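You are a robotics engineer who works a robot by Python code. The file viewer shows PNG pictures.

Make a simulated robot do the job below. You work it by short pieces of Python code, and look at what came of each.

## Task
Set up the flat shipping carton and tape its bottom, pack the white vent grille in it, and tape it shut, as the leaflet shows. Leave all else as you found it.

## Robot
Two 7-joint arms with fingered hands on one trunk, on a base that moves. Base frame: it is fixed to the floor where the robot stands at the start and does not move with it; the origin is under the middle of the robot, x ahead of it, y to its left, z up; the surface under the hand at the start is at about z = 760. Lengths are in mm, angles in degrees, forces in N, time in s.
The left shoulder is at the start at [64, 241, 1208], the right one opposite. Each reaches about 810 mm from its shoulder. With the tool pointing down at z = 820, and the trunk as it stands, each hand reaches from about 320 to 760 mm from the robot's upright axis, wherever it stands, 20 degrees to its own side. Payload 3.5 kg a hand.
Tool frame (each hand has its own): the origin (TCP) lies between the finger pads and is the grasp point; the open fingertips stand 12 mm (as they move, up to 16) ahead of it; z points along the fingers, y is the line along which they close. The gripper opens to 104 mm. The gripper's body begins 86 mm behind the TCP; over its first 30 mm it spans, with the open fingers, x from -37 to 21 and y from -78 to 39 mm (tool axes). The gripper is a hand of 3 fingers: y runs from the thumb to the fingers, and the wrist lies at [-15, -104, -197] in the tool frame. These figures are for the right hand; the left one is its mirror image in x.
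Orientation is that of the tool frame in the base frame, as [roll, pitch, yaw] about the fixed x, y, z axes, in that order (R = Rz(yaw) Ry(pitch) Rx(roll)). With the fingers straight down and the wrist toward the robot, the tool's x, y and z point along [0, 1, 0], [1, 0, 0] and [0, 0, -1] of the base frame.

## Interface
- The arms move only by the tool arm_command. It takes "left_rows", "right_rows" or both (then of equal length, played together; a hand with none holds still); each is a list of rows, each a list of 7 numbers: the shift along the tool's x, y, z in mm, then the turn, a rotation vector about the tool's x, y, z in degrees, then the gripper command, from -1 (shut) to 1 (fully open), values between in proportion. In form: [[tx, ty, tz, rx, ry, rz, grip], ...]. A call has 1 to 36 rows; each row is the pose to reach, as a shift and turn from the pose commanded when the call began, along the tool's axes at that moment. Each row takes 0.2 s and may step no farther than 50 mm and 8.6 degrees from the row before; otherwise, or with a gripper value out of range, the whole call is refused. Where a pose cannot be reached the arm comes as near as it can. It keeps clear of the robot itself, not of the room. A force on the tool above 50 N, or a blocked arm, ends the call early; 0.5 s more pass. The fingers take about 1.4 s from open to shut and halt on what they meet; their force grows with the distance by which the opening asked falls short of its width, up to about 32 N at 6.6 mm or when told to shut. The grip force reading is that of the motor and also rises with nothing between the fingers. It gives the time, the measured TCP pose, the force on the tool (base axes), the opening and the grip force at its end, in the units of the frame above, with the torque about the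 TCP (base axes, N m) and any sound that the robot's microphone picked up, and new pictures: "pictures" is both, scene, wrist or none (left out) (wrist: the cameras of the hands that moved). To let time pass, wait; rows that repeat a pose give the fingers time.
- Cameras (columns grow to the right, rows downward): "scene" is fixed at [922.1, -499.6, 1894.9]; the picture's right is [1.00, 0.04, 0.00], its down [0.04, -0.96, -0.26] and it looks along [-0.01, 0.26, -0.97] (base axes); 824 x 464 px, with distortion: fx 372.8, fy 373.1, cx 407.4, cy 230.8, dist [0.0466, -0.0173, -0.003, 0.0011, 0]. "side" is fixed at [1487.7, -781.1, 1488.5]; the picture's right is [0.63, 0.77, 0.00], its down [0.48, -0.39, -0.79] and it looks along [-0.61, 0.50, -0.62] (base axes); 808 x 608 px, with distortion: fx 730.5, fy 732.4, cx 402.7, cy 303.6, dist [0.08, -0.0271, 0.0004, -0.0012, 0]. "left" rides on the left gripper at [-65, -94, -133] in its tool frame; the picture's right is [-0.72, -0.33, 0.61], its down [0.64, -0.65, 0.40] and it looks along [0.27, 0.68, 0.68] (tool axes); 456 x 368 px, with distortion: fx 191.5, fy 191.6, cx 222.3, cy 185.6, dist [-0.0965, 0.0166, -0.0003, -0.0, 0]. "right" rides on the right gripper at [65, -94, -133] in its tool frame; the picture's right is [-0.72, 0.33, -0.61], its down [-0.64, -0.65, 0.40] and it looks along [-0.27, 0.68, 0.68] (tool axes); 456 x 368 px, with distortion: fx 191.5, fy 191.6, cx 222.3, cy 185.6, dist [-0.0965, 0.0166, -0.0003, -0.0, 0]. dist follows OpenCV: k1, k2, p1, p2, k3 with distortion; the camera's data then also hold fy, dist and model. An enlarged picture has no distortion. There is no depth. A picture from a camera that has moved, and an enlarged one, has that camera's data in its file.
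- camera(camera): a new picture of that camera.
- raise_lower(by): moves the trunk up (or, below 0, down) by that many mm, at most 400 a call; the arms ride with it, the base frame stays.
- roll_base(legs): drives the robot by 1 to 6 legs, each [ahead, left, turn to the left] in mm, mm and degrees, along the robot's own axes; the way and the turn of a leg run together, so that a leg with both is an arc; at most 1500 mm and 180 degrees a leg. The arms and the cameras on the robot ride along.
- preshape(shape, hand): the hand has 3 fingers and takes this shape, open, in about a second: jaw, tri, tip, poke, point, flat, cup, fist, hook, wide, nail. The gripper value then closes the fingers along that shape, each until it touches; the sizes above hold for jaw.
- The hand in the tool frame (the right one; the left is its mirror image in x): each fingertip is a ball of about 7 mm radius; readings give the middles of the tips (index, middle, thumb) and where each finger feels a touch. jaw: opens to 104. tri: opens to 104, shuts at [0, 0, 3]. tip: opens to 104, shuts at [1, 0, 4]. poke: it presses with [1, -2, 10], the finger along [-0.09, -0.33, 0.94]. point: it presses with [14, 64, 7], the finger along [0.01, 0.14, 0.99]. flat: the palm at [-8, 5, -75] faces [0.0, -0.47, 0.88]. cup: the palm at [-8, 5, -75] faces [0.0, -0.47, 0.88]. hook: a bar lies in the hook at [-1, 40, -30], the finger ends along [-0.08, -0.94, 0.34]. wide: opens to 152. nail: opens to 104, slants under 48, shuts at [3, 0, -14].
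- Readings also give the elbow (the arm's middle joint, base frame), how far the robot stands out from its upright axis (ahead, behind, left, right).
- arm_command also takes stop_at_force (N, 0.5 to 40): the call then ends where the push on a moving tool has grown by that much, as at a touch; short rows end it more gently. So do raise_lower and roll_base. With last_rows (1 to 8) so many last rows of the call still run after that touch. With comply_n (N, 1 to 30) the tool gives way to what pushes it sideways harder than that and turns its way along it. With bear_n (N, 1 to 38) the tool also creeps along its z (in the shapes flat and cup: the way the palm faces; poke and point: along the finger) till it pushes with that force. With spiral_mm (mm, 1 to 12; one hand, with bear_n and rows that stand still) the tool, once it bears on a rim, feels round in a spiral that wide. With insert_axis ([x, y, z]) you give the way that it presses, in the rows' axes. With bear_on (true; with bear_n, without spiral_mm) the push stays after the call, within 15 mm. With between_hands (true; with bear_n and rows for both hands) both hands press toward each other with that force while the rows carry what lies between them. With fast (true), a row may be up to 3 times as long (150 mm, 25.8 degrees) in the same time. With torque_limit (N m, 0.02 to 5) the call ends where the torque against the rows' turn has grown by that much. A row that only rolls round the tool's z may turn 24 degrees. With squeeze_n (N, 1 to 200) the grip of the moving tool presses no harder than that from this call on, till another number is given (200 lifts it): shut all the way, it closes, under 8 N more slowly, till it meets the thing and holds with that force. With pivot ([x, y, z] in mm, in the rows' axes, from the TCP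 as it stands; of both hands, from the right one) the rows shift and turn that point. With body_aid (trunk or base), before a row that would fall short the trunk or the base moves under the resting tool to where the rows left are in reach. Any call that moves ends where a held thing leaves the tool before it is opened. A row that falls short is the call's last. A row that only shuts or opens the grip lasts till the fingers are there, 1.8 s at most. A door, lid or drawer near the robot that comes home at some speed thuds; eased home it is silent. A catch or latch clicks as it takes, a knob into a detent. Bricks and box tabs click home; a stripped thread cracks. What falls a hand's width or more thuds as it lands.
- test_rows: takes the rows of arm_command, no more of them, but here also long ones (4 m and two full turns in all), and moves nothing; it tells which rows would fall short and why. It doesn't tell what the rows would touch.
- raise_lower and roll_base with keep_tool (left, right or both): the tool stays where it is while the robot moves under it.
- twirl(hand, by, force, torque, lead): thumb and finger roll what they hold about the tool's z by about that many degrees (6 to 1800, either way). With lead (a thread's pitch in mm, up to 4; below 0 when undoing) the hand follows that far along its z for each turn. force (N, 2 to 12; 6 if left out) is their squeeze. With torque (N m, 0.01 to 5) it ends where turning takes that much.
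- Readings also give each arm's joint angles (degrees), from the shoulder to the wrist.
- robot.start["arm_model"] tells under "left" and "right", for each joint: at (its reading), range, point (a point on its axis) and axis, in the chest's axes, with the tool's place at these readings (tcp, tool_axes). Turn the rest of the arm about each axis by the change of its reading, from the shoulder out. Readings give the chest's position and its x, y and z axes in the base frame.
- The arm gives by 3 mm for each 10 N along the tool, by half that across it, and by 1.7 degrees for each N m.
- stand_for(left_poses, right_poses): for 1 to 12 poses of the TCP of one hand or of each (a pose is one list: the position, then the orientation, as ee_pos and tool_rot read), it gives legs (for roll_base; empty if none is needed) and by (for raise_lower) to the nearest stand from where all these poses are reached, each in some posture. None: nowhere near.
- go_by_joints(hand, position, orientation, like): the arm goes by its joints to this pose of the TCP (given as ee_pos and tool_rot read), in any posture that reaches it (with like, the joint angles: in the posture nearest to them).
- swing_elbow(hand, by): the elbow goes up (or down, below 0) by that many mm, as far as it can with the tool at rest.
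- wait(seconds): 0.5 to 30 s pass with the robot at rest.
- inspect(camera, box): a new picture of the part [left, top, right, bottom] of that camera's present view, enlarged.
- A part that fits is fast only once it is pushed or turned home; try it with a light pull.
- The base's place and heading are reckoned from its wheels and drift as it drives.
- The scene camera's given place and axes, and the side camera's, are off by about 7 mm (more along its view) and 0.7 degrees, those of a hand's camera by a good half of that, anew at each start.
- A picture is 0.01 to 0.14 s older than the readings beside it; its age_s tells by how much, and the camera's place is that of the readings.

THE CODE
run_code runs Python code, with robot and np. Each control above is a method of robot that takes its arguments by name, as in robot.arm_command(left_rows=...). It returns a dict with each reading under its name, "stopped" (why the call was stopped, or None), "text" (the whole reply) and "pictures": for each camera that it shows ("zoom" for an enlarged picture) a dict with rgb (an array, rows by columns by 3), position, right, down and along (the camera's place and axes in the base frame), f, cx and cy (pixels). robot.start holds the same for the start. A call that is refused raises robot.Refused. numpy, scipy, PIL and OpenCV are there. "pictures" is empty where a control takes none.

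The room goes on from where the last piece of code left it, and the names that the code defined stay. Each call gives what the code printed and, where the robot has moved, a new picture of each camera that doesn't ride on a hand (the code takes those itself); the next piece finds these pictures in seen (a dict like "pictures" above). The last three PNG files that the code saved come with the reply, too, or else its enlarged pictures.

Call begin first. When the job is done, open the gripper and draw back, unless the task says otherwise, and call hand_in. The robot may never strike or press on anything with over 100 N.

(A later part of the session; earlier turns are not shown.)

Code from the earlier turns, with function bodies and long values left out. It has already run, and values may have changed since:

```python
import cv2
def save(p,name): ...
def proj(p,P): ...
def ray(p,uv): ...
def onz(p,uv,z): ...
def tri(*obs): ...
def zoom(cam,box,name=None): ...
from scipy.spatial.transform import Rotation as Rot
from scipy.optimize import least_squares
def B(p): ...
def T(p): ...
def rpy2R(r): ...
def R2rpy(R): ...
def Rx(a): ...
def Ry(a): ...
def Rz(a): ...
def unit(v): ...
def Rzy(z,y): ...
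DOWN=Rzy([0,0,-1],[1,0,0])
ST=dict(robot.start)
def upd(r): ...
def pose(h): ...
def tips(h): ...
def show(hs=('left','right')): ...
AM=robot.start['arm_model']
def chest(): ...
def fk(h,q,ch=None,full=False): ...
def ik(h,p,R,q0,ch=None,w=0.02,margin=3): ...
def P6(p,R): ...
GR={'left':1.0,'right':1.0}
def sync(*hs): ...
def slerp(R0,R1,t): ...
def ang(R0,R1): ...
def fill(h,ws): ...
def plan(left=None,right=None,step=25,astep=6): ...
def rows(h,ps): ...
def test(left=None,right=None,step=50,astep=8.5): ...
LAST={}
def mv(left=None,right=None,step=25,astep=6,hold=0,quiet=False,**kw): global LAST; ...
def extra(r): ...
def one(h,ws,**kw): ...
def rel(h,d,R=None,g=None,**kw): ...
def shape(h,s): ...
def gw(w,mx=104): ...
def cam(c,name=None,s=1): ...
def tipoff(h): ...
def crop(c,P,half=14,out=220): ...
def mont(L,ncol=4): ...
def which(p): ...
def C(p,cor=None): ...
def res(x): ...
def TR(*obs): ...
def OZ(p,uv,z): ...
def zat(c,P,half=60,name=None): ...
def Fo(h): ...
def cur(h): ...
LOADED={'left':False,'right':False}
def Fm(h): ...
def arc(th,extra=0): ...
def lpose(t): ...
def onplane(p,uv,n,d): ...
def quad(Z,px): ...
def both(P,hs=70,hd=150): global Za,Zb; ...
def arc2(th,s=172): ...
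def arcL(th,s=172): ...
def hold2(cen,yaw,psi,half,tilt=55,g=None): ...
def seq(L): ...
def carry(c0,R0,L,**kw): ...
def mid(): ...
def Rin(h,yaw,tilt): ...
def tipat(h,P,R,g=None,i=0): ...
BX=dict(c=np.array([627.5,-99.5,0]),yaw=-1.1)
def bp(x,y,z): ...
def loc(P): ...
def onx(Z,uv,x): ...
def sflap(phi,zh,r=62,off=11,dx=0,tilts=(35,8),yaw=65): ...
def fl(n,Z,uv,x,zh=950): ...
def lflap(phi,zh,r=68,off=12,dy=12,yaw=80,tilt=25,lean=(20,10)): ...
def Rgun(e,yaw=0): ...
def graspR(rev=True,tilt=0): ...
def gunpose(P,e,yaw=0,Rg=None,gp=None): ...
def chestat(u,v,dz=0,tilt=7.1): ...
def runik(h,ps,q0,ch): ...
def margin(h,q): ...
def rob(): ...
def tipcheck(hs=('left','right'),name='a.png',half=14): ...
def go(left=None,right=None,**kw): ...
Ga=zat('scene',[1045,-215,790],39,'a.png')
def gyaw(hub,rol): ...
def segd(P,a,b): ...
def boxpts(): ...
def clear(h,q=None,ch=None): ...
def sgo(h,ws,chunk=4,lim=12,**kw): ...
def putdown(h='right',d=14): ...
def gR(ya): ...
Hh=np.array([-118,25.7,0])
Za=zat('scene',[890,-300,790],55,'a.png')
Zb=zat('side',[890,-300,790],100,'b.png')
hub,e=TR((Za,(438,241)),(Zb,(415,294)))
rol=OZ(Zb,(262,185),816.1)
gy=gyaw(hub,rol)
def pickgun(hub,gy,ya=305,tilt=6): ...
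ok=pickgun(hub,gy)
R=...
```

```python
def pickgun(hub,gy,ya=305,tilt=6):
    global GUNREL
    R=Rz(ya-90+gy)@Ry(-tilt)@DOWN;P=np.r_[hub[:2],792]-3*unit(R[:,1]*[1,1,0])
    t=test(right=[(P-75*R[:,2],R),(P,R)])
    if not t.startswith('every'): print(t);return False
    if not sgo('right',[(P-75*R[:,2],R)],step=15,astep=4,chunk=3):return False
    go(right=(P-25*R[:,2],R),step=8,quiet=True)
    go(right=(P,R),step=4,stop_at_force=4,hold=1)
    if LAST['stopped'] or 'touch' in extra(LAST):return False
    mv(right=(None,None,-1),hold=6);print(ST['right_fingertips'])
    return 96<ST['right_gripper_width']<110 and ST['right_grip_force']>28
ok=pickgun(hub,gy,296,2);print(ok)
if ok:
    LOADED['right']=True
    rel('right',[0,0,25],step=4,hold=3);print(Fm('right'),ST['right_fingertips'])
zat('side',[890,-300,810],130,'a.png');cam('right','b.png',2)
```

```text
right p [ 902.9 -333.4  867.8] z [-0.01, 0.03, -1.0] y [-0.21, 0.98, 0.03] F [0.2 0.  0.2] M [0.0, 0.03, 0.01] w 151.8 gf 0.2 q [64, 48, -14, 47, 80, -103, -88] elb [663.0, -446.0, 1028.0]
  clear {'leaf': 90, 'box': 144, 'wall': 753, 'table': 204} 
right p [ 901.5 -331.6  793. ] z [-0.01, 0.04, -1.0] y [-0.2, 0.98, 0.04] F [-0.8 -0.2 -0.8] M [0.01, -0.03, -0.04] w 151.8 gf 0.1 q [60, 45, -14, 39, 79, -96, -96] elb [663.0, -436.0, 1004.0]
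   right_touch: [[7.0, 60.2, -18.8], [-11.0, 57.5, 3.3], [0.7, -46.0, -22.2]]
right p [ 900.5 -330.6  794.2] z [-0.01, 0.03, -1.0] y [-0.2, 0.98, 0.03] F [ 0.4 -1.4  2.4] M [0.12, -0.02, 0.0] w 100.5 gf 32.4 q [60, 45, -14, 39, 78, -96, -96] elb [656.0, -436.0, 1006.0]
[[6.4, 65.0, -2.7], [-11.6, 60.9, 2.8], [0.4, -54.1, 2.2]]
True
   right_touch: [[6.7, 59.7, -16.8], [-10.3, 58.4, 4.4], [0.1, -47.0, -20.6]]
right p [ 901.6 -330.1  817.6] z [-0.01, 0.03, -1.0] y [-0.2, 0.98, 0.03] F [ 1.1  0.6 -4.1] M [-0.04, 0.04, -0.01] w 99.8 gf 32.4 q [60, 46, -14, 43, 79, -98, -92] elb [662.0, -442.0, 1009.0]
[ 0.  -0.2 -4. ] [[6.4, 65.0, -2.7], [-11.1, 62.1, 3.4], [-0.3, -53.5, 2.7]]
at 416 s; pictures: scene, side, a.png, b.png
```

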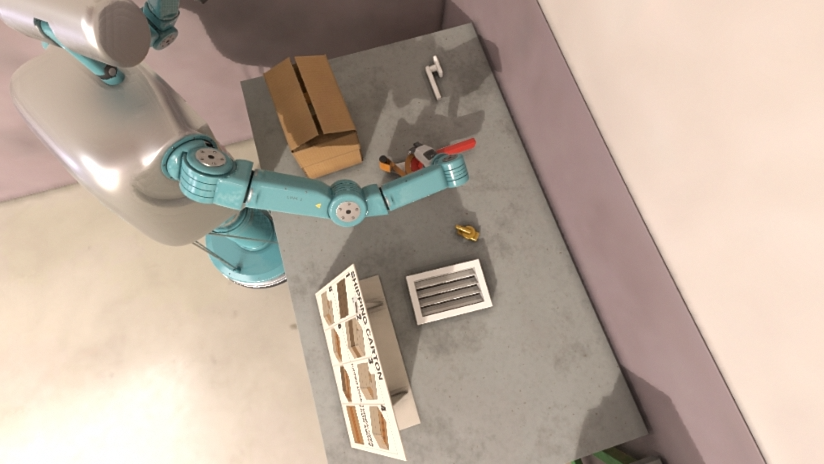

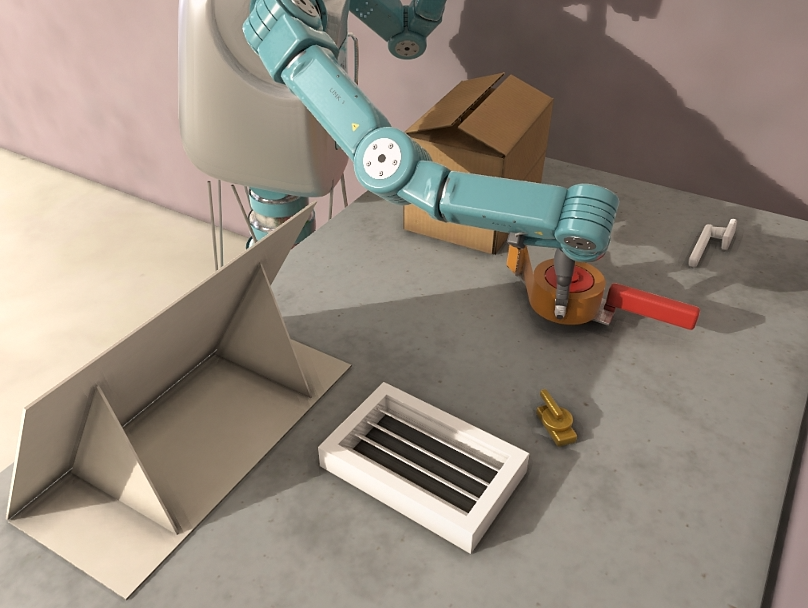

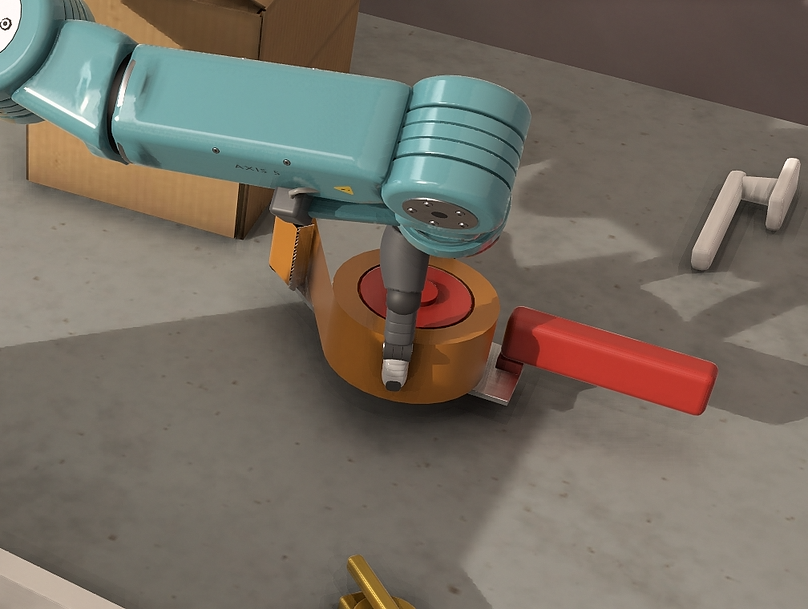

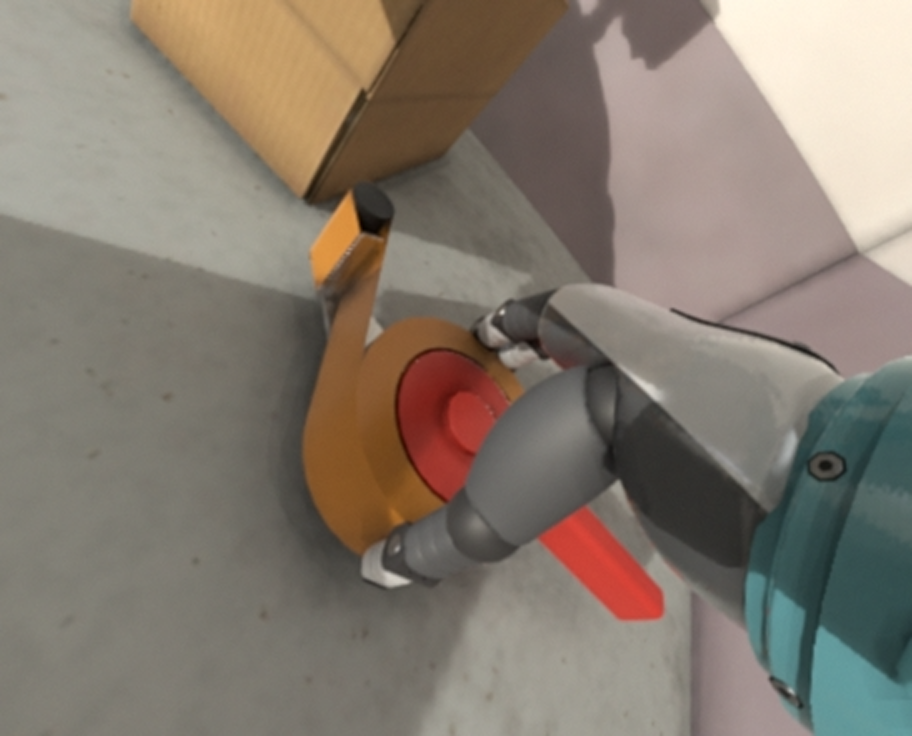

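```python
Rgw=np.stack([Rz(gy)@[0,-1,0],Rz(gy)@[1,0,0],[0,0,1]],1);Ow=np.r_[rol[:2],789.]
p,R=pose('right');p=p-[0,0,22]
GT=dict(R=R.T@Rgw,p=R.T@(Ow-p))   # gun frame in the tool frame
print(GT)
def gunat(P,e,yaw,g=None):
    R=Rgun(e,yaw)@GT['R'].T;return (np.array(P,float)-R@GT['p'],R,g)
def gunnow():
    p,R=pose('right');return p+R@GT['p'],R@GT['R']
CAM0=cam('right')
rel('right',[-10,25,30],step=10,quiet=True)
LOADED['right']=False
r=upd(robot.raise_lower(by=80));sync();print(extra(r));show();print(chest()[0],clear('right'))
w=[gunat([880,-190,1030],95,29.4)]
print(test(right=w))
print([(np.round(q),np.round(el),clear('right',q)) for q,e,el,_ in runik('right',[x[:2] for x in plan(right=w,step=60,astep=18)['right']],ST['right_joint angles'],chest())])
```

```text
{'R': array([[ 0.9,  0.4,  0. ],
       [ 0.4, -0.9,  0. ],
       [ 0. , -0. , -1. ]]), 'p': array([95.4, 76.6,  9.5])}
right_touch: [[5.8, 60.4, -16.8], [-10.2, 57.7, 3.7], [1.0, -45.9, -21.0]]
left p [ 604.3  264.8 1159.4] z [0.67, 0.24, -0.71] y [0.67, 0.24, 0.71] F [0.4 0.4 1. ] M [-0.0, 0.02, -0.02] w 0.2 gf 31.7 q [41, 24, -14, 130, 14, -75, 23] elb [238.0, 251.0, 1000.0]
right p [ 891.9 -305.2  925.4] z [-0.01, 0.03, -1.0] y [-0.2, 0.98, 0.03] F [-0.4 -0.5 -3.8] M [-0.02, 0.05, 0.0] w 100.4 gf 32.3 q [61, 40, -8, 42, 69, -102, -89] elb [650.0, -421.0, 1098.0]
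[ 241.1 -157.  1215.4] {'leaf': 129, 'box': 154, 'wall': 767, 'table': 278}
every row is in reach
right fingertips at the last pose, as now bent (base frame): [[871.0, 115.0, 1120.0], [873.0, 122.0, 1137.0], [958.0, 49.0, 1167.0]]
[(array([ 50.,  43.,  -1.,  66.,  73., -99., -88.]), array([ 626., -449., 1068.]), {'leaf': 92, 'box': 167, 'wall': 767, 'table': 246}), (array([ 42.,  43.,   5.,  82.,  74., -94., -92.]), array([ 609., -465., 1052.]), {'leaf': 75, 'box': 178, 'wall': 767, 'table': 230}), (array([ 37.,  43.,  10.,  93.,  75., -89., -99.]), array([ 596., -473., 1039.]), {'leaf': 69, 'box': 182, 'wall': 767, 'table': 217}), (array([  33.,   42.,   15.,  100.,   75.,  -83., -109.]), array([ 585., -475., 1027.]), {'leaf': 69, 'box': 181, 'wall': 767, 'table': 205}), (array([  31.,   39.,   18.,  104.,   77.,  -78., -121.]), array([ 578., -470., 1017.]), {'leaf': 74, 'box': 173, 'wall': 767, 'table': 195}), (array([  31.,   36.,   20.,  105.,   80.,  -74., -136.]), array([ 576., -459., 1008.]), {'leaf': 84, 'box': 161, 'wall': 767, 'table': 186})]
at 419 s; pictures: scene, side
```

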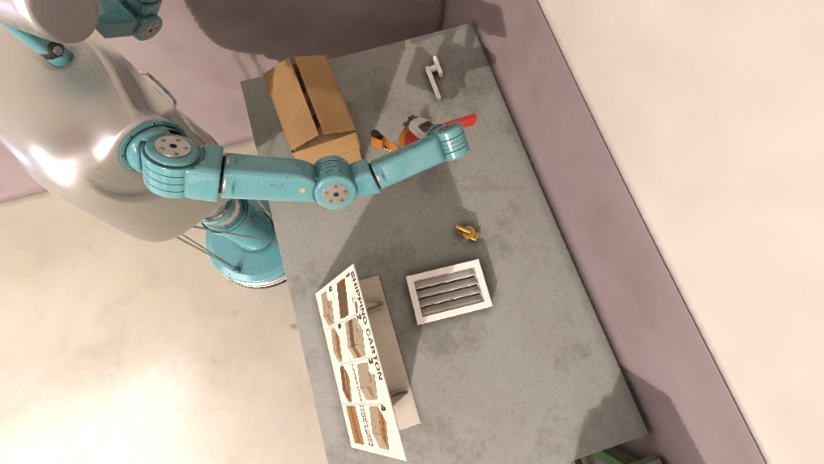

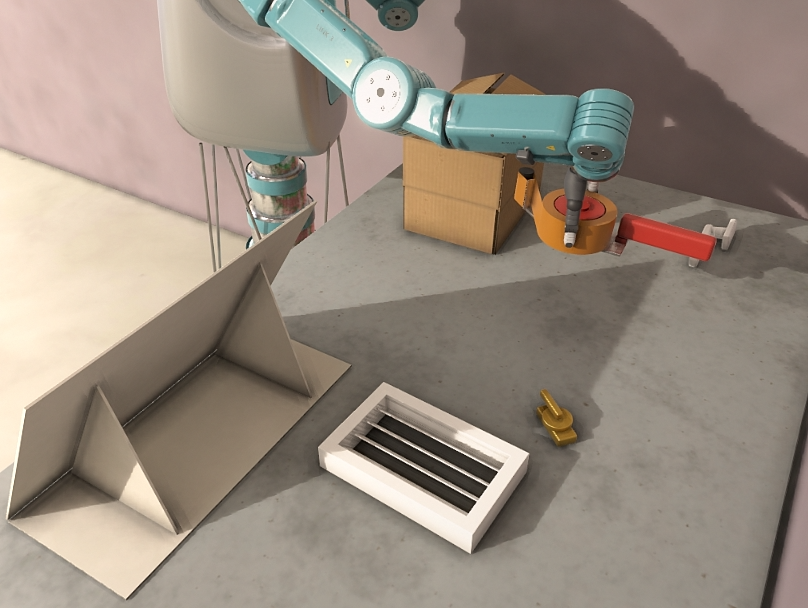

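```python
LOADED['right']=True;sync()
sgo('right',w,step=15,astep=5,chunk=4)
O,Rg_=gunnow();print(O)
Za=zat('scene',O+[0,0,100],70,'a.png');Zb=zat('side',O+[0,0,90],130,'b.png');cam('right','c.png',2)
```

```text
right p [ 893.8 -225.3 1147.6] z [0.86, 0.52, -0.02] y [-0.49, 0.8, -0.35] F [-0.   0.2 -3.9] M [-0.06, -0.01, -0.04] w 100.5 gf 31.7 q [32, 38, 19, 105, 82, -73, -136] elb [576.0, -465.0, 1010.0]
  clear {'leaf': 78, 'box': 169, 'wall': 767, 'table': 192} right_touch: [[7.1, 58.4, -16.6], [-9.1, 56.9, 3.1], [0.6, -45.8, -20.3]]
[ 880.6 -189.1 1031.1]
at 425 s; pictures: scene, side, a.png, b.png, c.png
```

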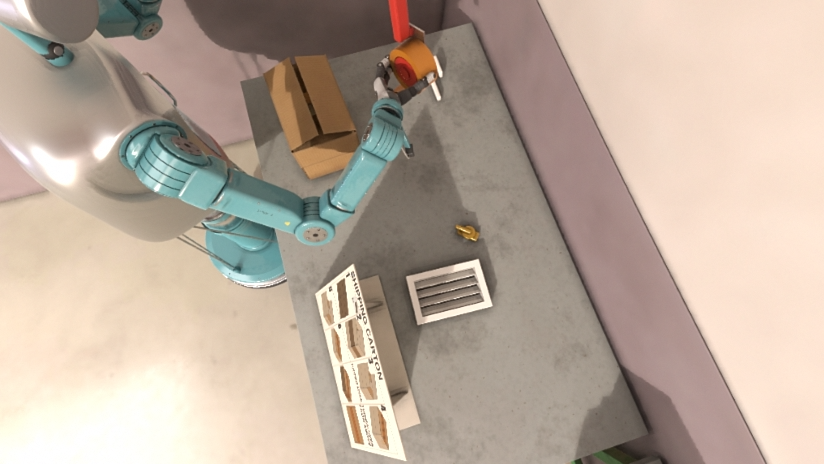

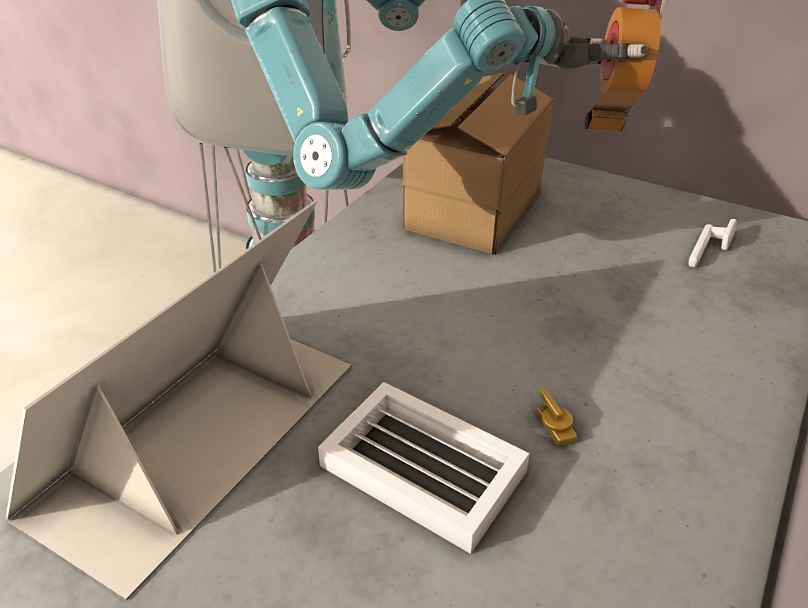

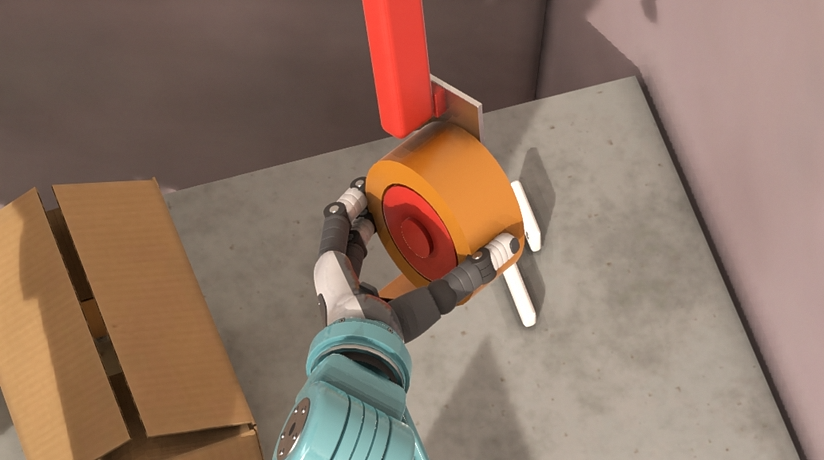

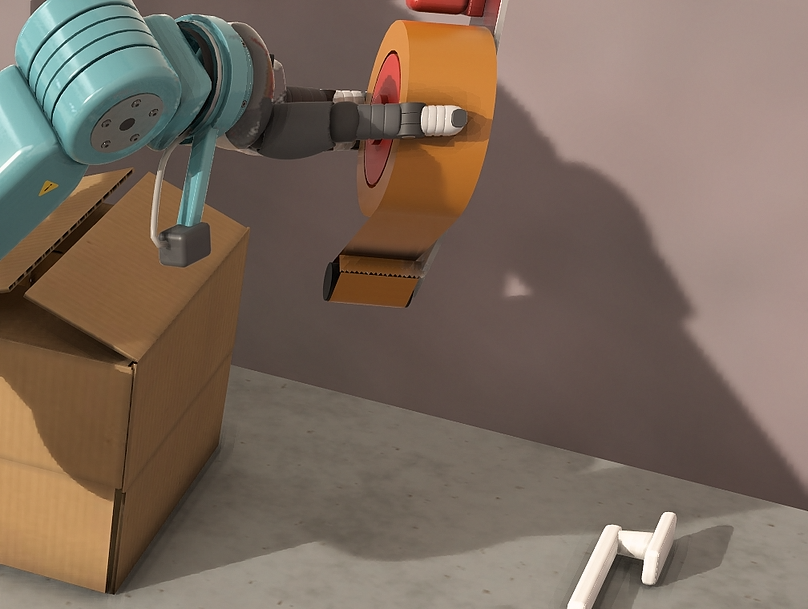

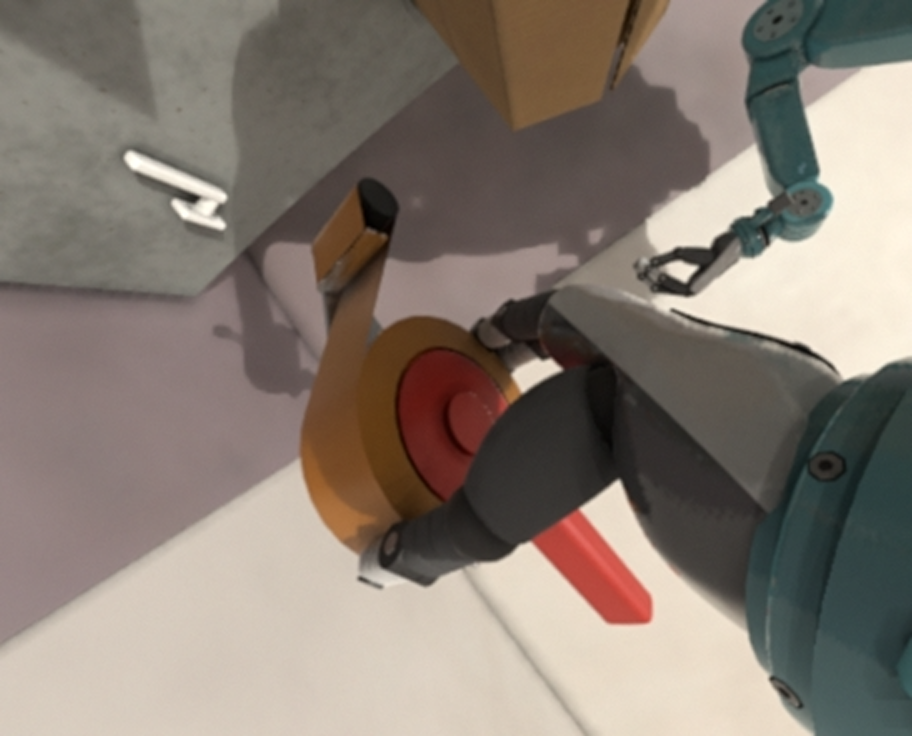

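```python
def drive(*stands,**kw):
    (x,y),hdg=rob();legs=[]
    for u,v,h in stands:
        d=Rz(-hdg)@np.array([u-x,v-y,0.])
        if np.linalg.norm(d)>1: legs.append([float(d[0]),float(d[1]),0])
        if abs(h-hdg)>.2: legs.append([0,0,float(h-hdg)])
        x,y,hdg=u,v,h
    r=upd(robot.roll_base(legs=legs,**kw));sync();print(extra(r),rob());show();print(clear('left'),clear('right'))
rel('right',[0,0,25],quiet=True)
drive((38,-179,8),(38,-47,8))
```

```text
right_touch: [[6.9, 58.9, -17.6], [-9.3, 56.8, 3.4], [1.8, -47.6, -20.7]] (array([ 31.7, -51.4]), 8.100000000000001)
left p [ 570.2  219.7 1159.4] z [0.71, -0.02, -0.71] y [0.71, -0.02, 0.71] F [-0.3  0.2 -0.6] M [0.0, 0.03, -0.01] w 0.2 gf 31.8 q [42, 24, -15, 130, 14, -75, 23] elb [225.0, 338.0, 996.0]
right p [ 661.7 -342.7 1174. ] z [0.98, 0.17, -0.02] y [-0.17, 0.92, -0.36] F [-0.3 -0.3 -4. ] M [-0.04, -0.01, 0.0] w 100.5 gf 32.6 q [35, 40, 18, 104, 82, -74, -133] elb [291.0, -460.0, 1026.0]
{'leaf': 856, 'box': 337, 'wall': 69, 'table': 418} {'leaf': 237, 'box': 283, 'wall': 688, 'table': 421}
at 430 s; pictures: scene, side
```

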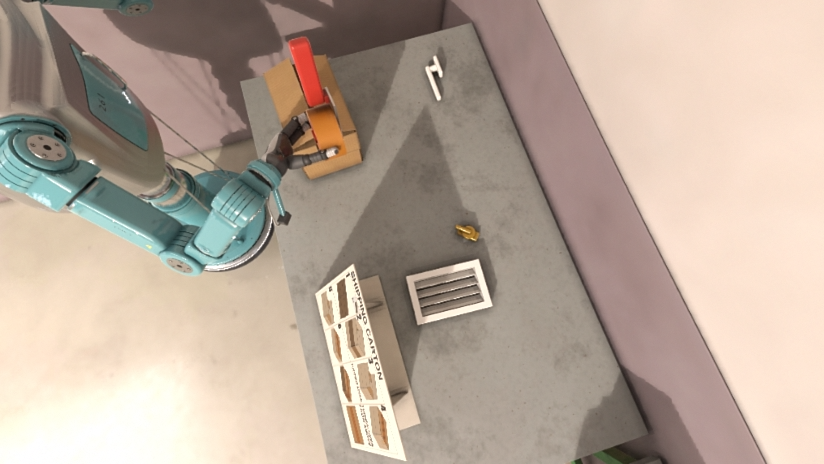

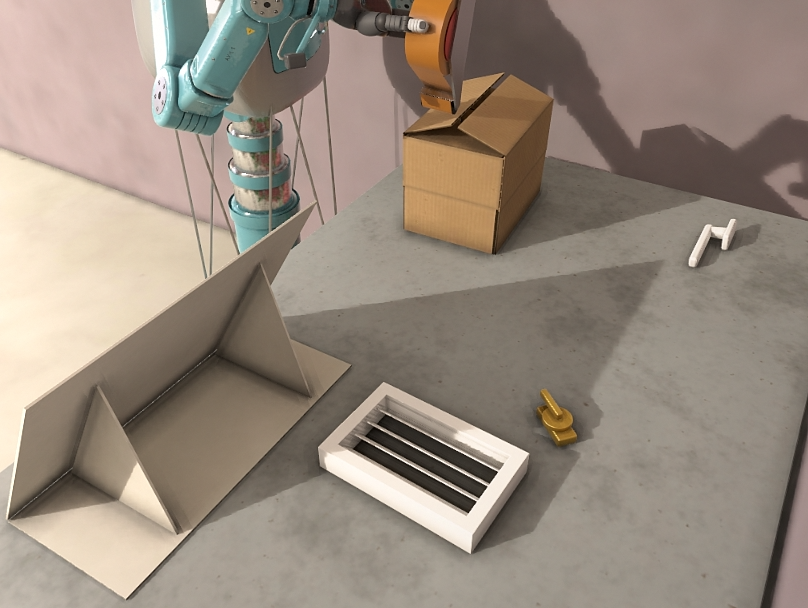

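```python
YB=5.2;BX.update(c=np.array([630.6,-99.6,0]),yaw=YB)
r=upd(robot.swing_elbow(hand='right',by=110));print(extra(r));sync();show('right')
RLh=Rz(YB)@Rx(-35)@DOWN
sgo('left',[(bp(0,150,1100),Rz(YB)@Rx(-20)@Ry(-20)@DOWN),(bp(0,90,1040),RLh,gw(44))],step=20)
rel('left',[0,0,0],hold=4,quiet=True)
print(ST['left_fingertips'])
tipcheck(half=22)
```

```text
right_touch: [[7.5, 59.3, -16.8], [-8.6, 58.2, 4.2], [1.3, -46.0, -21.3]]
right p [ 661.9 -342.6 1173.8] z [0.99, 0.17, -0.02] y [-0.16, 0.92, -0.35] F [-0.  -0.1 -4.3] M [-0.06, 0.01, 0.0] w 100.1 gf 31.6 q [30, 73, -6, 104, 111, -39, -137] elb [234.0, -553.0, 1138.0]
left p [ 619.1  -10.6 1041.6] z [0.05, -0.57, -0.82] y [1.0, 0.09, -0.0] F [-0.9  0.3 -1. ] M [0.0, -0.02, 0.03] w 41.9 gf 0.1 q [62, 9, -42, 90, 38, -75, 60] elb [318.0, 260.0, 1056.0]
  clear {'leaf': 687, 'box': 194, 'wall': 146, 'table': 386} right_touch: [[7.1, 60.1, -17.0], [-9.3, 57.8, 4.1], [1.9, -45.6, -21.0]]
[[-5.5, 29.5, 3.1], [10.1, 28.5, 3.8], [0.0, -30.8, 3.1]]
at 437 s; pictures: scene, side, a.png
```

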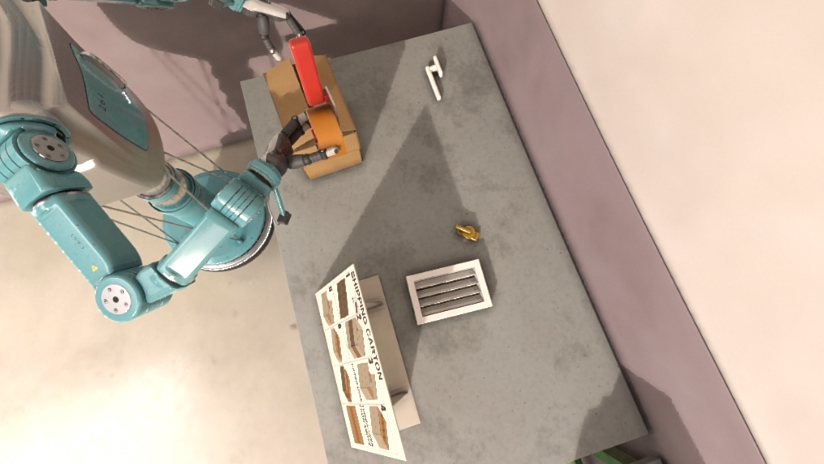

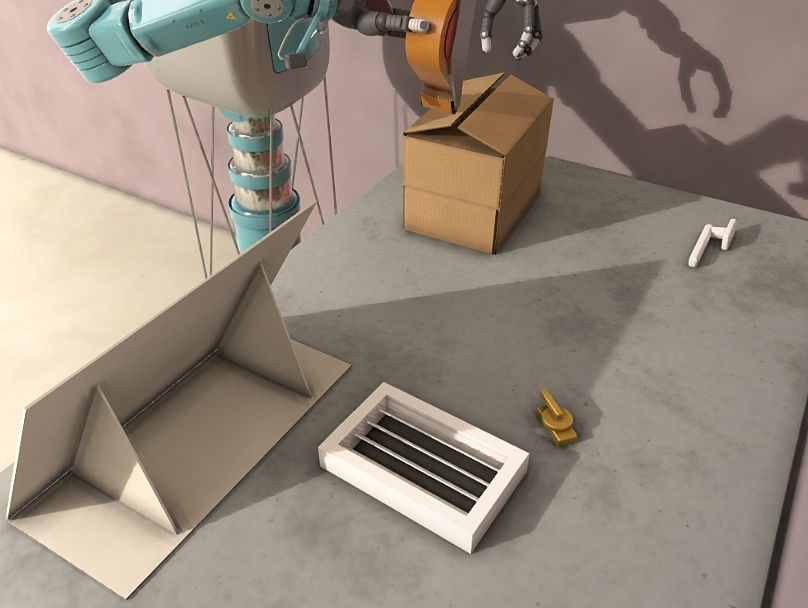

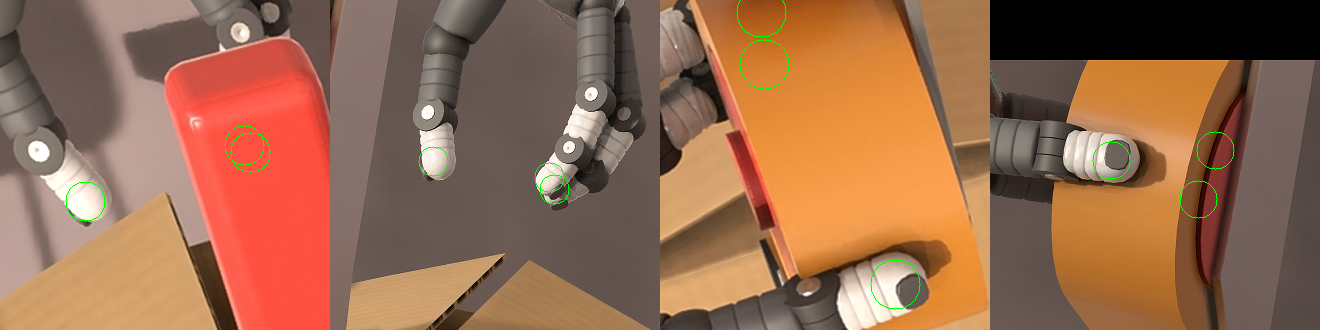

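```python
TOP=954.;HL=133.5
def gb(y,z,e,x=0): return gunat(bp(x,y,TOP+z),e,BX['yaw'])
path=[gb(-200,0,115),gb(-146,-50,122),gb(-146,0,115),gb(-133,12,112),gb(0,12,98),gb(133,12,52),gb(146,0,48),gb(146,-50,48),gb(146,-55,72)]
print(test(right=path))
LOADED['right']=False;sync()
sgo('right',[gb(-200,20,115),gb(-175,-45,122)],step=15,astep=4)
O,Rg_=gunnow();print(O)
Za=zat('scene',O+[0,-30,40],45,'a.png');Zb=zat('side',O+[0,0,20],70,'b.png');Zr=zoom('right',[120,60,260,175],'c.png')
```

```text
right hand would fall short: row 18, 19 (row 18: the arm would meet the other arm; short by 8.0 mm and 2.0 degrees; another posture of the arm reaches the last pose; with body_aid the robot looks for a place from which the rows are in reach)
right fingertips at the last pose, as now bent (base frame): [[538.0, 287.0, 970.0], [539.0, 299.0, 985.0], [578.0, 216.0, 1056.0]]
right p [ 649.6 -362.3  995. ] z [0.99, 0.13, 0.0] y [-0.12, 0.99, 0.11] F [-0.1  0.4 -3. ] M [-0.04, 0.03, 0.03] w 100.2 gf 32.0 q [8, 38, 14, 90, 123, -47, -166] elb [185.0, -461.0, 978.0]
  clear {'leaf': 125, 'box': 220, 'wall': 687, 'table': 191} right_touch: [[6.5, 60.4, -15.8], [-9.5, 58.5, 3.4], [1.9, -46.0, -21.3]]
[ 648.4 -275.4  908.3]
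at 442 s; pictures: scene, side, a.png, b.png, c.png
```

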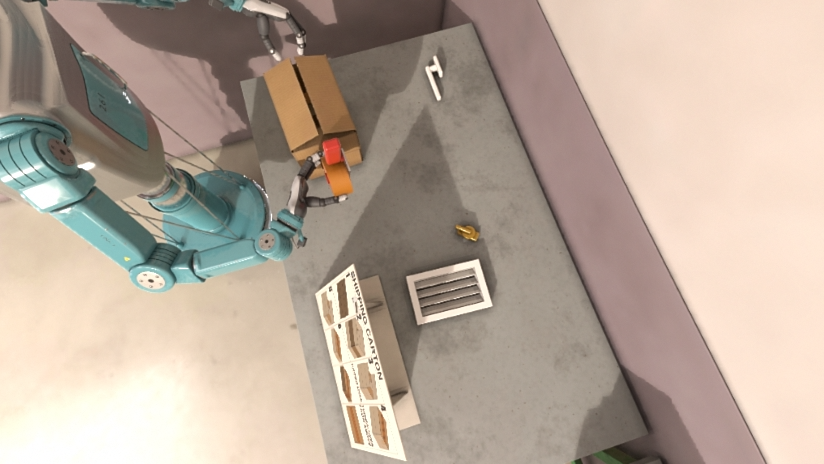

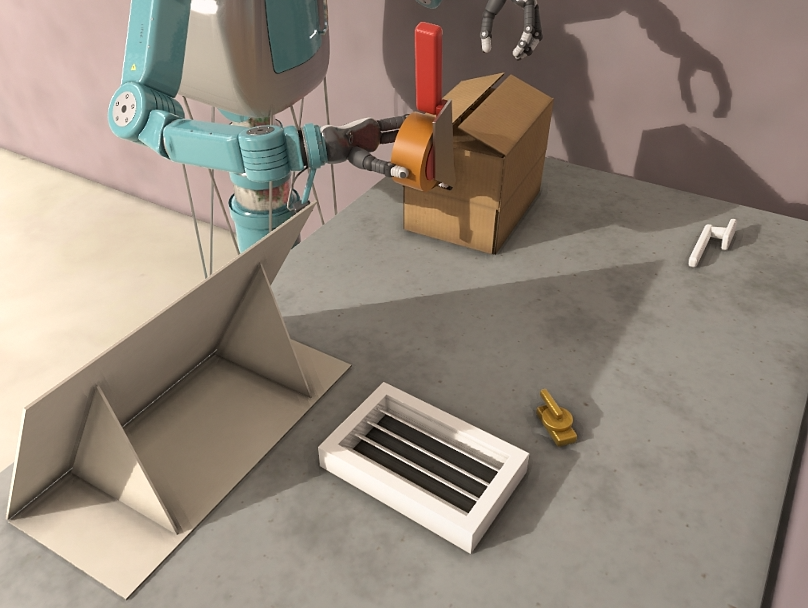

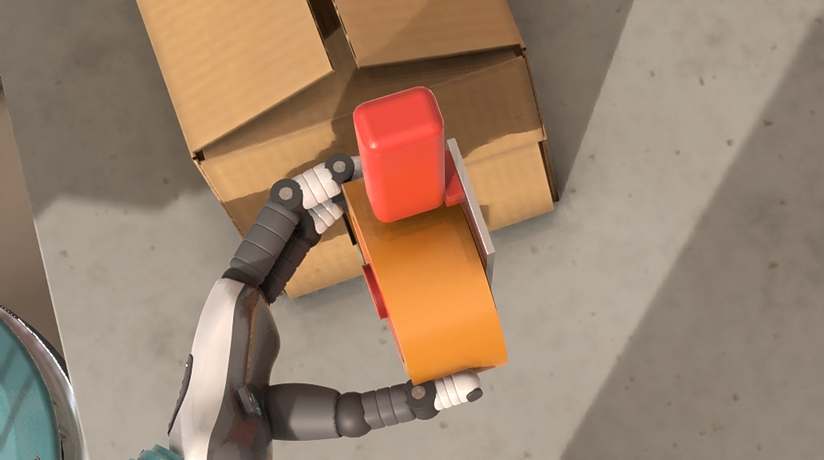

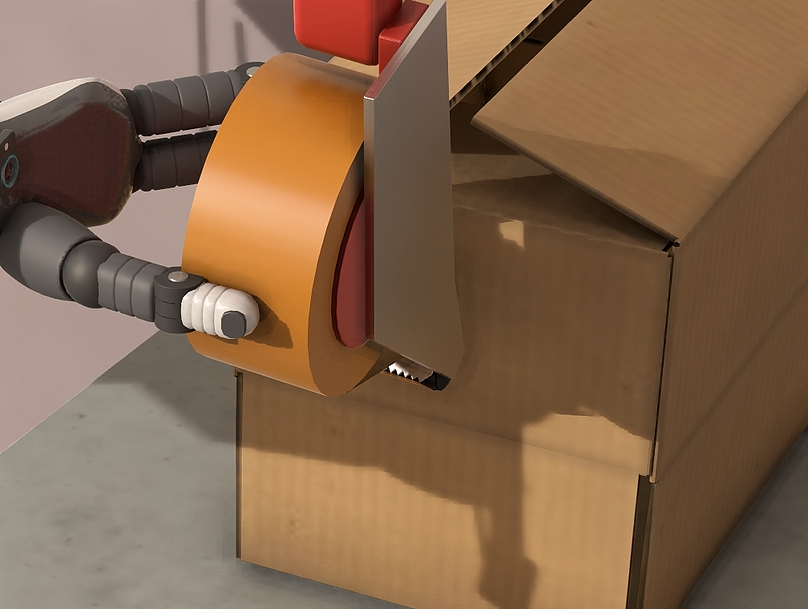

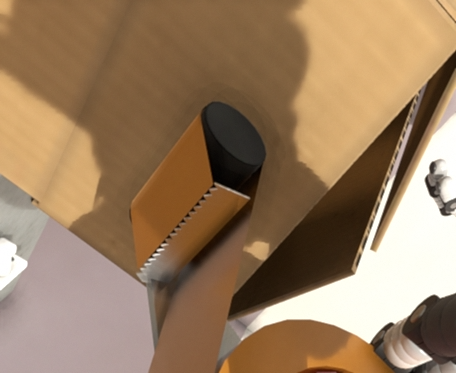

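```python
def family(h,p,R,ch,n=25,seed=0):
    rng=np.random.default_rng(seed);lim=np.array(AM[h]['range']);out=[]
    for i in range(n):
        q0=np.array([rng.uniform(0,90),rng.uniform(0,80),rng.uniform(-110,40),rng.uniform(60,120),rng.uniform(-120,140),rng.uniform(-80,60),rng.uniform(-170,60)])
        q,e=ik(h,p,R,q0,ch,w=0.01)
        if e<1: out.append((q,fk(h,q,ch,True)[2][3]))
    return sorted(out,key=lambda x:(x[0][5]>0,x[1][2]))
for nm,ps in[('start',gb(-146,-50,122)),('edge',gb(-133,12,112)),('mid',gb(0,12,98)),('end',gb(146,-50,48))]:
    print(nm)
    F=family('right',ps[0],ps[1],chest(),14)
    for q,el in F: print('   ',np.round(q).astype(int),np.round(el))
```

```text
start
    [  19    9   36   95   87  -73 -155] [ 225. -329.  927.]
    [  17   13   32   95   92  -68 -155] [ 215. -348.  928.]
    [   7   36   11   95  120  -42 -164] [ 184. -453.  970.]
    [  7  33  14  95 -64  45  18] [ 185. -442.  962.]
    [  5  43   5  95 -47  36   8] [ 183. -480.  992.]
    [  5  47   1  95 -40  33   3] [ 184. -493. 1005.]
    [  9  62 -17  95   2  27 -28] [ 200. -533. 1063.]
    [ 16  69 -32  95  24  29 -45] [ 214. -545. 1094.]
    [ 18  70 -35  95  27  30 -47] [ 217. -546. 1099.]
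    [ 22  71 -40  95  32  31 -51] [ 221. -548. 1107.]
    [ 38  75 -61  95  45  35 -60] [ 235. -551. 1131.]
    [  70   77 -100   95   59   41  -68] [ 256. -549. 1162.]
edge
    [  24    9   32  110   73  -77 -141] [ 250. -325.  936.]
    [  16   26   21  110   84  -57 -137] [ 218. -406.  951.]
    [   8   53    3  110  107  -27 -141] [ 199. -513. 1033.]
    [  9  51   4 110 -76  30  40] [ 198. -506. 1023.]
    [  9  63  -5 110 -57  18  28] [ 202. -537. 1071.]
    [ 11  69 -12 110 -34  13   9] [ 207. -549. 1101.]
    [ 19  76 -25 110   7  11 -28] [ 215. -558. 1134.]
    [ 19  76 -26 110   9  11 -29] [ 215. -559. 1135.]
    [ 23  78 -31 110  19  12 -39] [ 218. -560. 1144.]
    [ 36  81 -47 110  37  14 -55] [ 223. -562. 1161.]
    [ 50  82 -63 110  47  15 -63] [ 227. -562. 1173.]
    [ 76  83 -91 110  56  18 -71] [ 233. -562. 1188.]
mid
    [  24    1    6  124   41  -72 -130] [ 247. -267.  931.]
    [  24   20   -6  124   43  -58 -113] [ 256. -359.  947.]
    [ 31  41 -24 124  39 -42 -89] [ 276. -448. 1007.]
    [ 34  46 -30 124  36 -38 -82] [ 283. -466. 1028.]
    [ 37  49 -34 124  33 -36 -76] [ 287. -476. 1043.]
    [ 43  54 -43 124  28 -33 -67] [ 294. -490. 1069.]
    [ 60  61 -64 124  14 -28 -44] [ 309. -506. 1120.]
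    [ 61  61 -65 124  14 -28 -44] [ 309. -506. 1122.]
    [ 76  63 -83 124   2 -27 -27] [ 318. -510. 1158.]
    [  24   12   -2  124 -137   63   60] [ 251. -324.  937.]
    [  25   27  -11  124 -137   53   74] [ 261. -391.  962.]
    [  26   30  -14  124 -138   50   77] [ 264. -405.  971.]
end
    [  37  -20  -39   90  -21  -77 -125] [ 271. -136.  982.]
    [  37  -20  -39   90  -21  -77 -125] [ 271. -136.  982.]
    [  38  -19  -40   90  -20  -78 -124] [ 276. -140.  983.]
    [  50   -8  -54   90   -7  -82 -107] [ 333. -182. 1006.]
    [  55   -5  -61   90   -2  -82 -100] [ 354. -195. 1023.]
    [ 61  -2 -67  90   4 -82 -94] [ 373. -205. 1043.]
    [ 78   2 -86  90  18 -78 -75] [ 412. -219. 1113.]
    [  94    1 -104   90   30  -71  -59] [ 426. -211. 1187.]
    [  96    0 -106   90   31  -70  -57] [ 426. -209. 1196.]
    [ 101   -2 -112   90   35  -67  -51] [ 424. -200. 1222.]
    [  79    2  -87   90 -161   78  107] [ 414. -220. 1119.]
    [  79    2  -87   90 -161   78  107] [ 414. -220. 1119.]
    [  79    2  -87   90 -161   78  107] [ 414. -220. 1119.]
at 442 s; pictures: none, as the robot has not moved
```

```python
GOBS=[]
sgo('right',[gb(-230,0,95),gb(-260,10,55)],step=15,astep=4)
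O,Rg_=gunnow();print(O);PZ=pose('right')
Za=zat('scene',O+[0,20,30],39,'a.png');Zb=zat('side',O+[0,10,20],51,'b.png');Zc=zat('side',O+[0,110,130],120,'c.png');Zr=zoom('right',[120,60,260,175])
```

```text
right p [ 642.1 -314.1 1078.3] z [0.99, 0.1, -0.03] y [-0.08, 0.48, -0.87] F [-0.6 -0.1 -4.2] M [-0.04, 0.0, -0.04] w 100.1 gf 32.5 q [29, 67, -16, 121, 56, -53, -122] elb [243.0, -541.0, 1108.0]
  clear {'leaf': 285, 'box': 232, 'wall': 686, 'table': 376} right_touch: [[8.3, 58.6, -16.0], [-8.8, 58.3, 4.6], [0.8, -44.6, -20.9]]
[ 652.3 -359.   964.5]
at 448 s; pictures: scene, side, a.png, b.png, c.png
```

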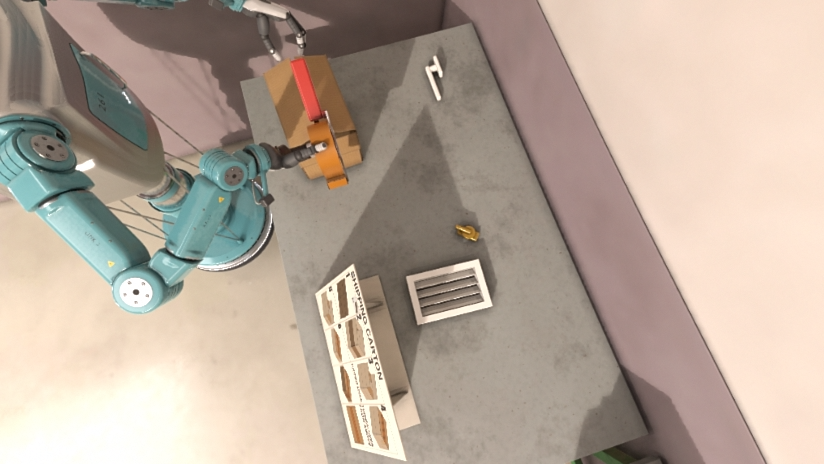

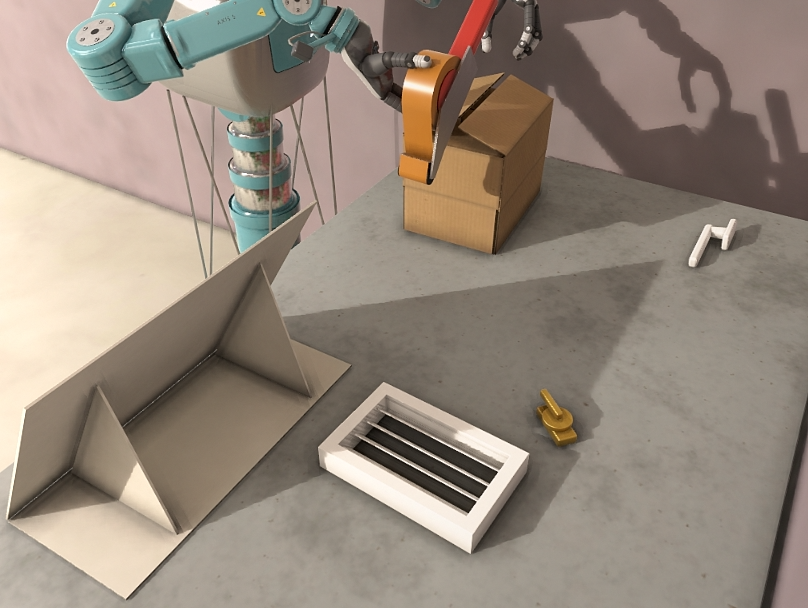

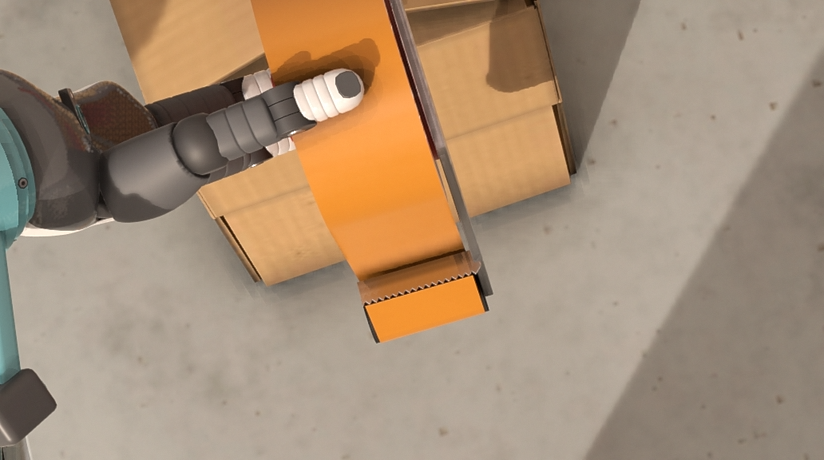

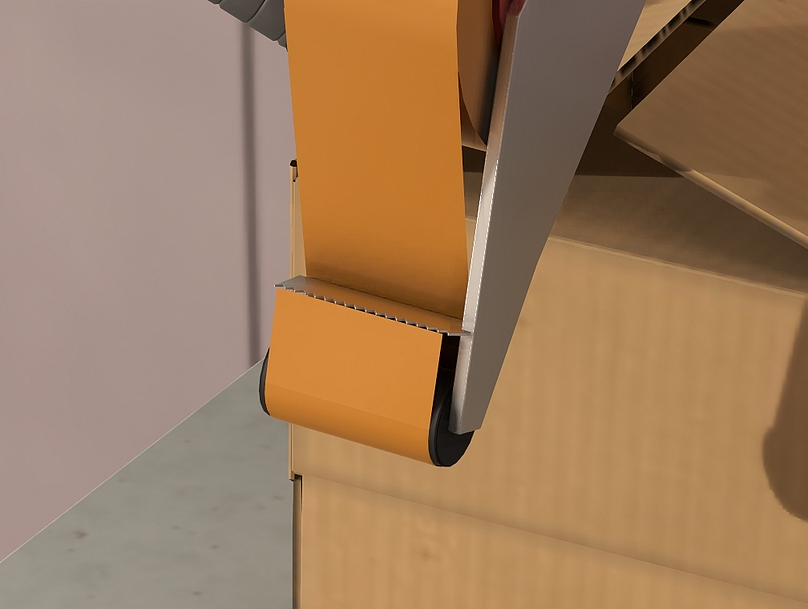

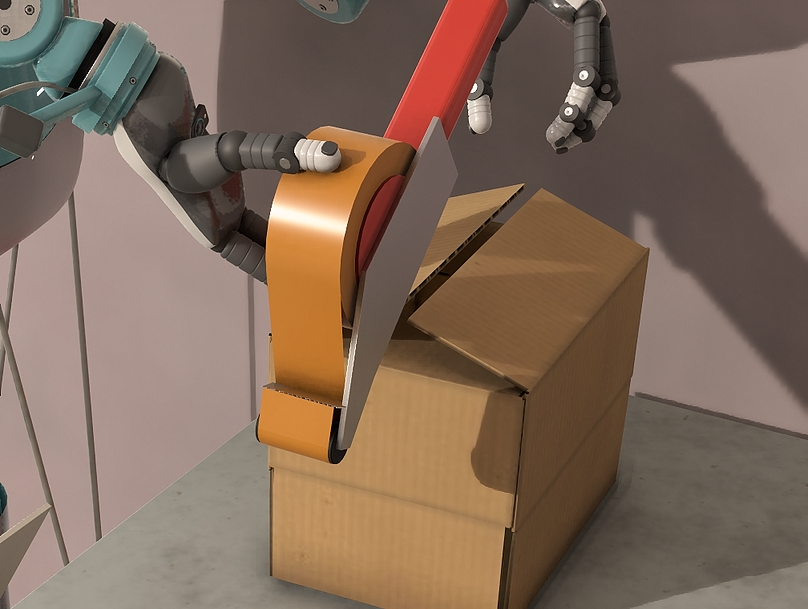

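```python
def g0(P): d=P-np.array([1063.9,-437.3,789]);return np.array([-d[1],d[0],d[2]])
PC1=g0(OZ(Ga,(482,281),763));PC2=g0(OZ(Ga,(403,331),762));print(PC1,PC2)
tn=TR((Za,(366,305)),(Zb,(276,287)));tf=TR((Za,(474,275)),(Zb,(442,334)));print(tn,tf,np.linalg.norm(tn[0]-tf[0]))
print([Rg_.T@(x[0]-O) for x in(tn,tf)])
def fitgun(pts,cyl,PZ,prior=(0.15,0.25)):
    p,R=PZ
    def f(x):
        Rr=GT['R']@Rot.from_rotvec(np.radians(x[:3])).as_matrix();pp_=GT['p']+x[3:];Ow=p+R@pp_;Rw=R@Rr;r=[]
        for Z,uv,X in pts:
            o,v=ray(C(Z),uv);d=Ow+Rw@np.array(X,float)-o;r+=list(d-v*(d@v))
        for Z,uv,c,rad in cyl:
            o,v=ray(C(Z),uv);n=unit(np.cross(v,Rw[:,2]));r.append(abs((Ow+Rw@np.array(c,float)-o)@n)-rad)
        return np.r_[r,x[:3]*prior[0],x[3:]*prior[1]*.2]
    s=least_squares(f,np.zeros(6));print('fit',s.x,'res',s.fun)
    return dict(R=GT['R']@Rot.from_rotvec(np.radians(s.x[:3])).as_matrix(),p=GT['p']+s.x[3:])
TN=[-17.6,21.5,24];TF=[-17.6,21.5,-24]
pts=[(Za,(366,305),TN),(Zb,(276,287),TN),(Za,(474,275),TF),(Zb,(442,334),TF),(Zc,(435,118),PC1*[1,1,0]+[0,0,-27]),(Zc,(458,176),PC2*[1,1,0]+[0,0,-29])]
cyl=[(Za,(380,342),[0,0,0],12.2),(Za,(485,310),[0,0,0],12.2),(Zb,(270,415),[0,0,0],12.2),(Zb,(432,463),[0,0,0],12.2),(Zc,(325,126),Hh,55),(Zc,(400,143),Hh,55)]
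G1=fitgun(pts,cyl,PZ)
```

```text
[-194.2   16.8  -26. ] [-178.   -35.1  -27. ]
(array([ 624.7, -366.8,  989.4]), [0.0, 0.0]) (array([ 673. , -366.2,  988.9]), [0.1, 0.1]) 48.27383943405438
[array([-17.2,  18.6,  28.2]), array([-14.9,  21.4, -19.9])]
fit [ 3.3 -2.5  1.9  1.4  3.2 -3.8] res [-0.1  0.1  0.1  0.3 -0.2 -0.6 -0.3  0.5  0.2  0.  -0.2 -0.3  0.4  0.2  0.1 -0.3 -0.1  0.1  0.2 -0.6 -0.8 -0.5 -0.6 -1.3  0.5 -0.4  0.3  0.1  0.2
 -0.2]
at 448 s; pictures: none, as the robot has not moved
```

```python
GT=G1
def overlay(Z,name=None,s=2):
    O,Rw=gunnow();im=cv2.resize(Z['rgb'],None,fx=s,fy=s,interpolation=cv2.INTER_CUBIC);c=C(Z)
    t=np.linspace(0,2*np.pi,24)
    curves=[np.c_[12*np.cos(t),12*np.sin(t),27+0*t],np.c_[-118+55*np.cos(t),25.7+55*np.sin(t),24+0*t],np.array([TN,TF])]
    for X in curves:
        uv=proj(c,O+X@Rw.T)*s
        for u in uv: cv2.circle(im,(int(round(u[0])),int(round(u[1]))),2,(0,255,0),-1)
    if name: save(im,name)
    return im
REF=zoom('right',[120,60,260,175]);overlay(REF,'a.png')
overlay(cam('right'),'b.png');overlay(Zb,'c.png',1)
```

```text
at 448 s; pictures: a.png, b.png, c.png
```

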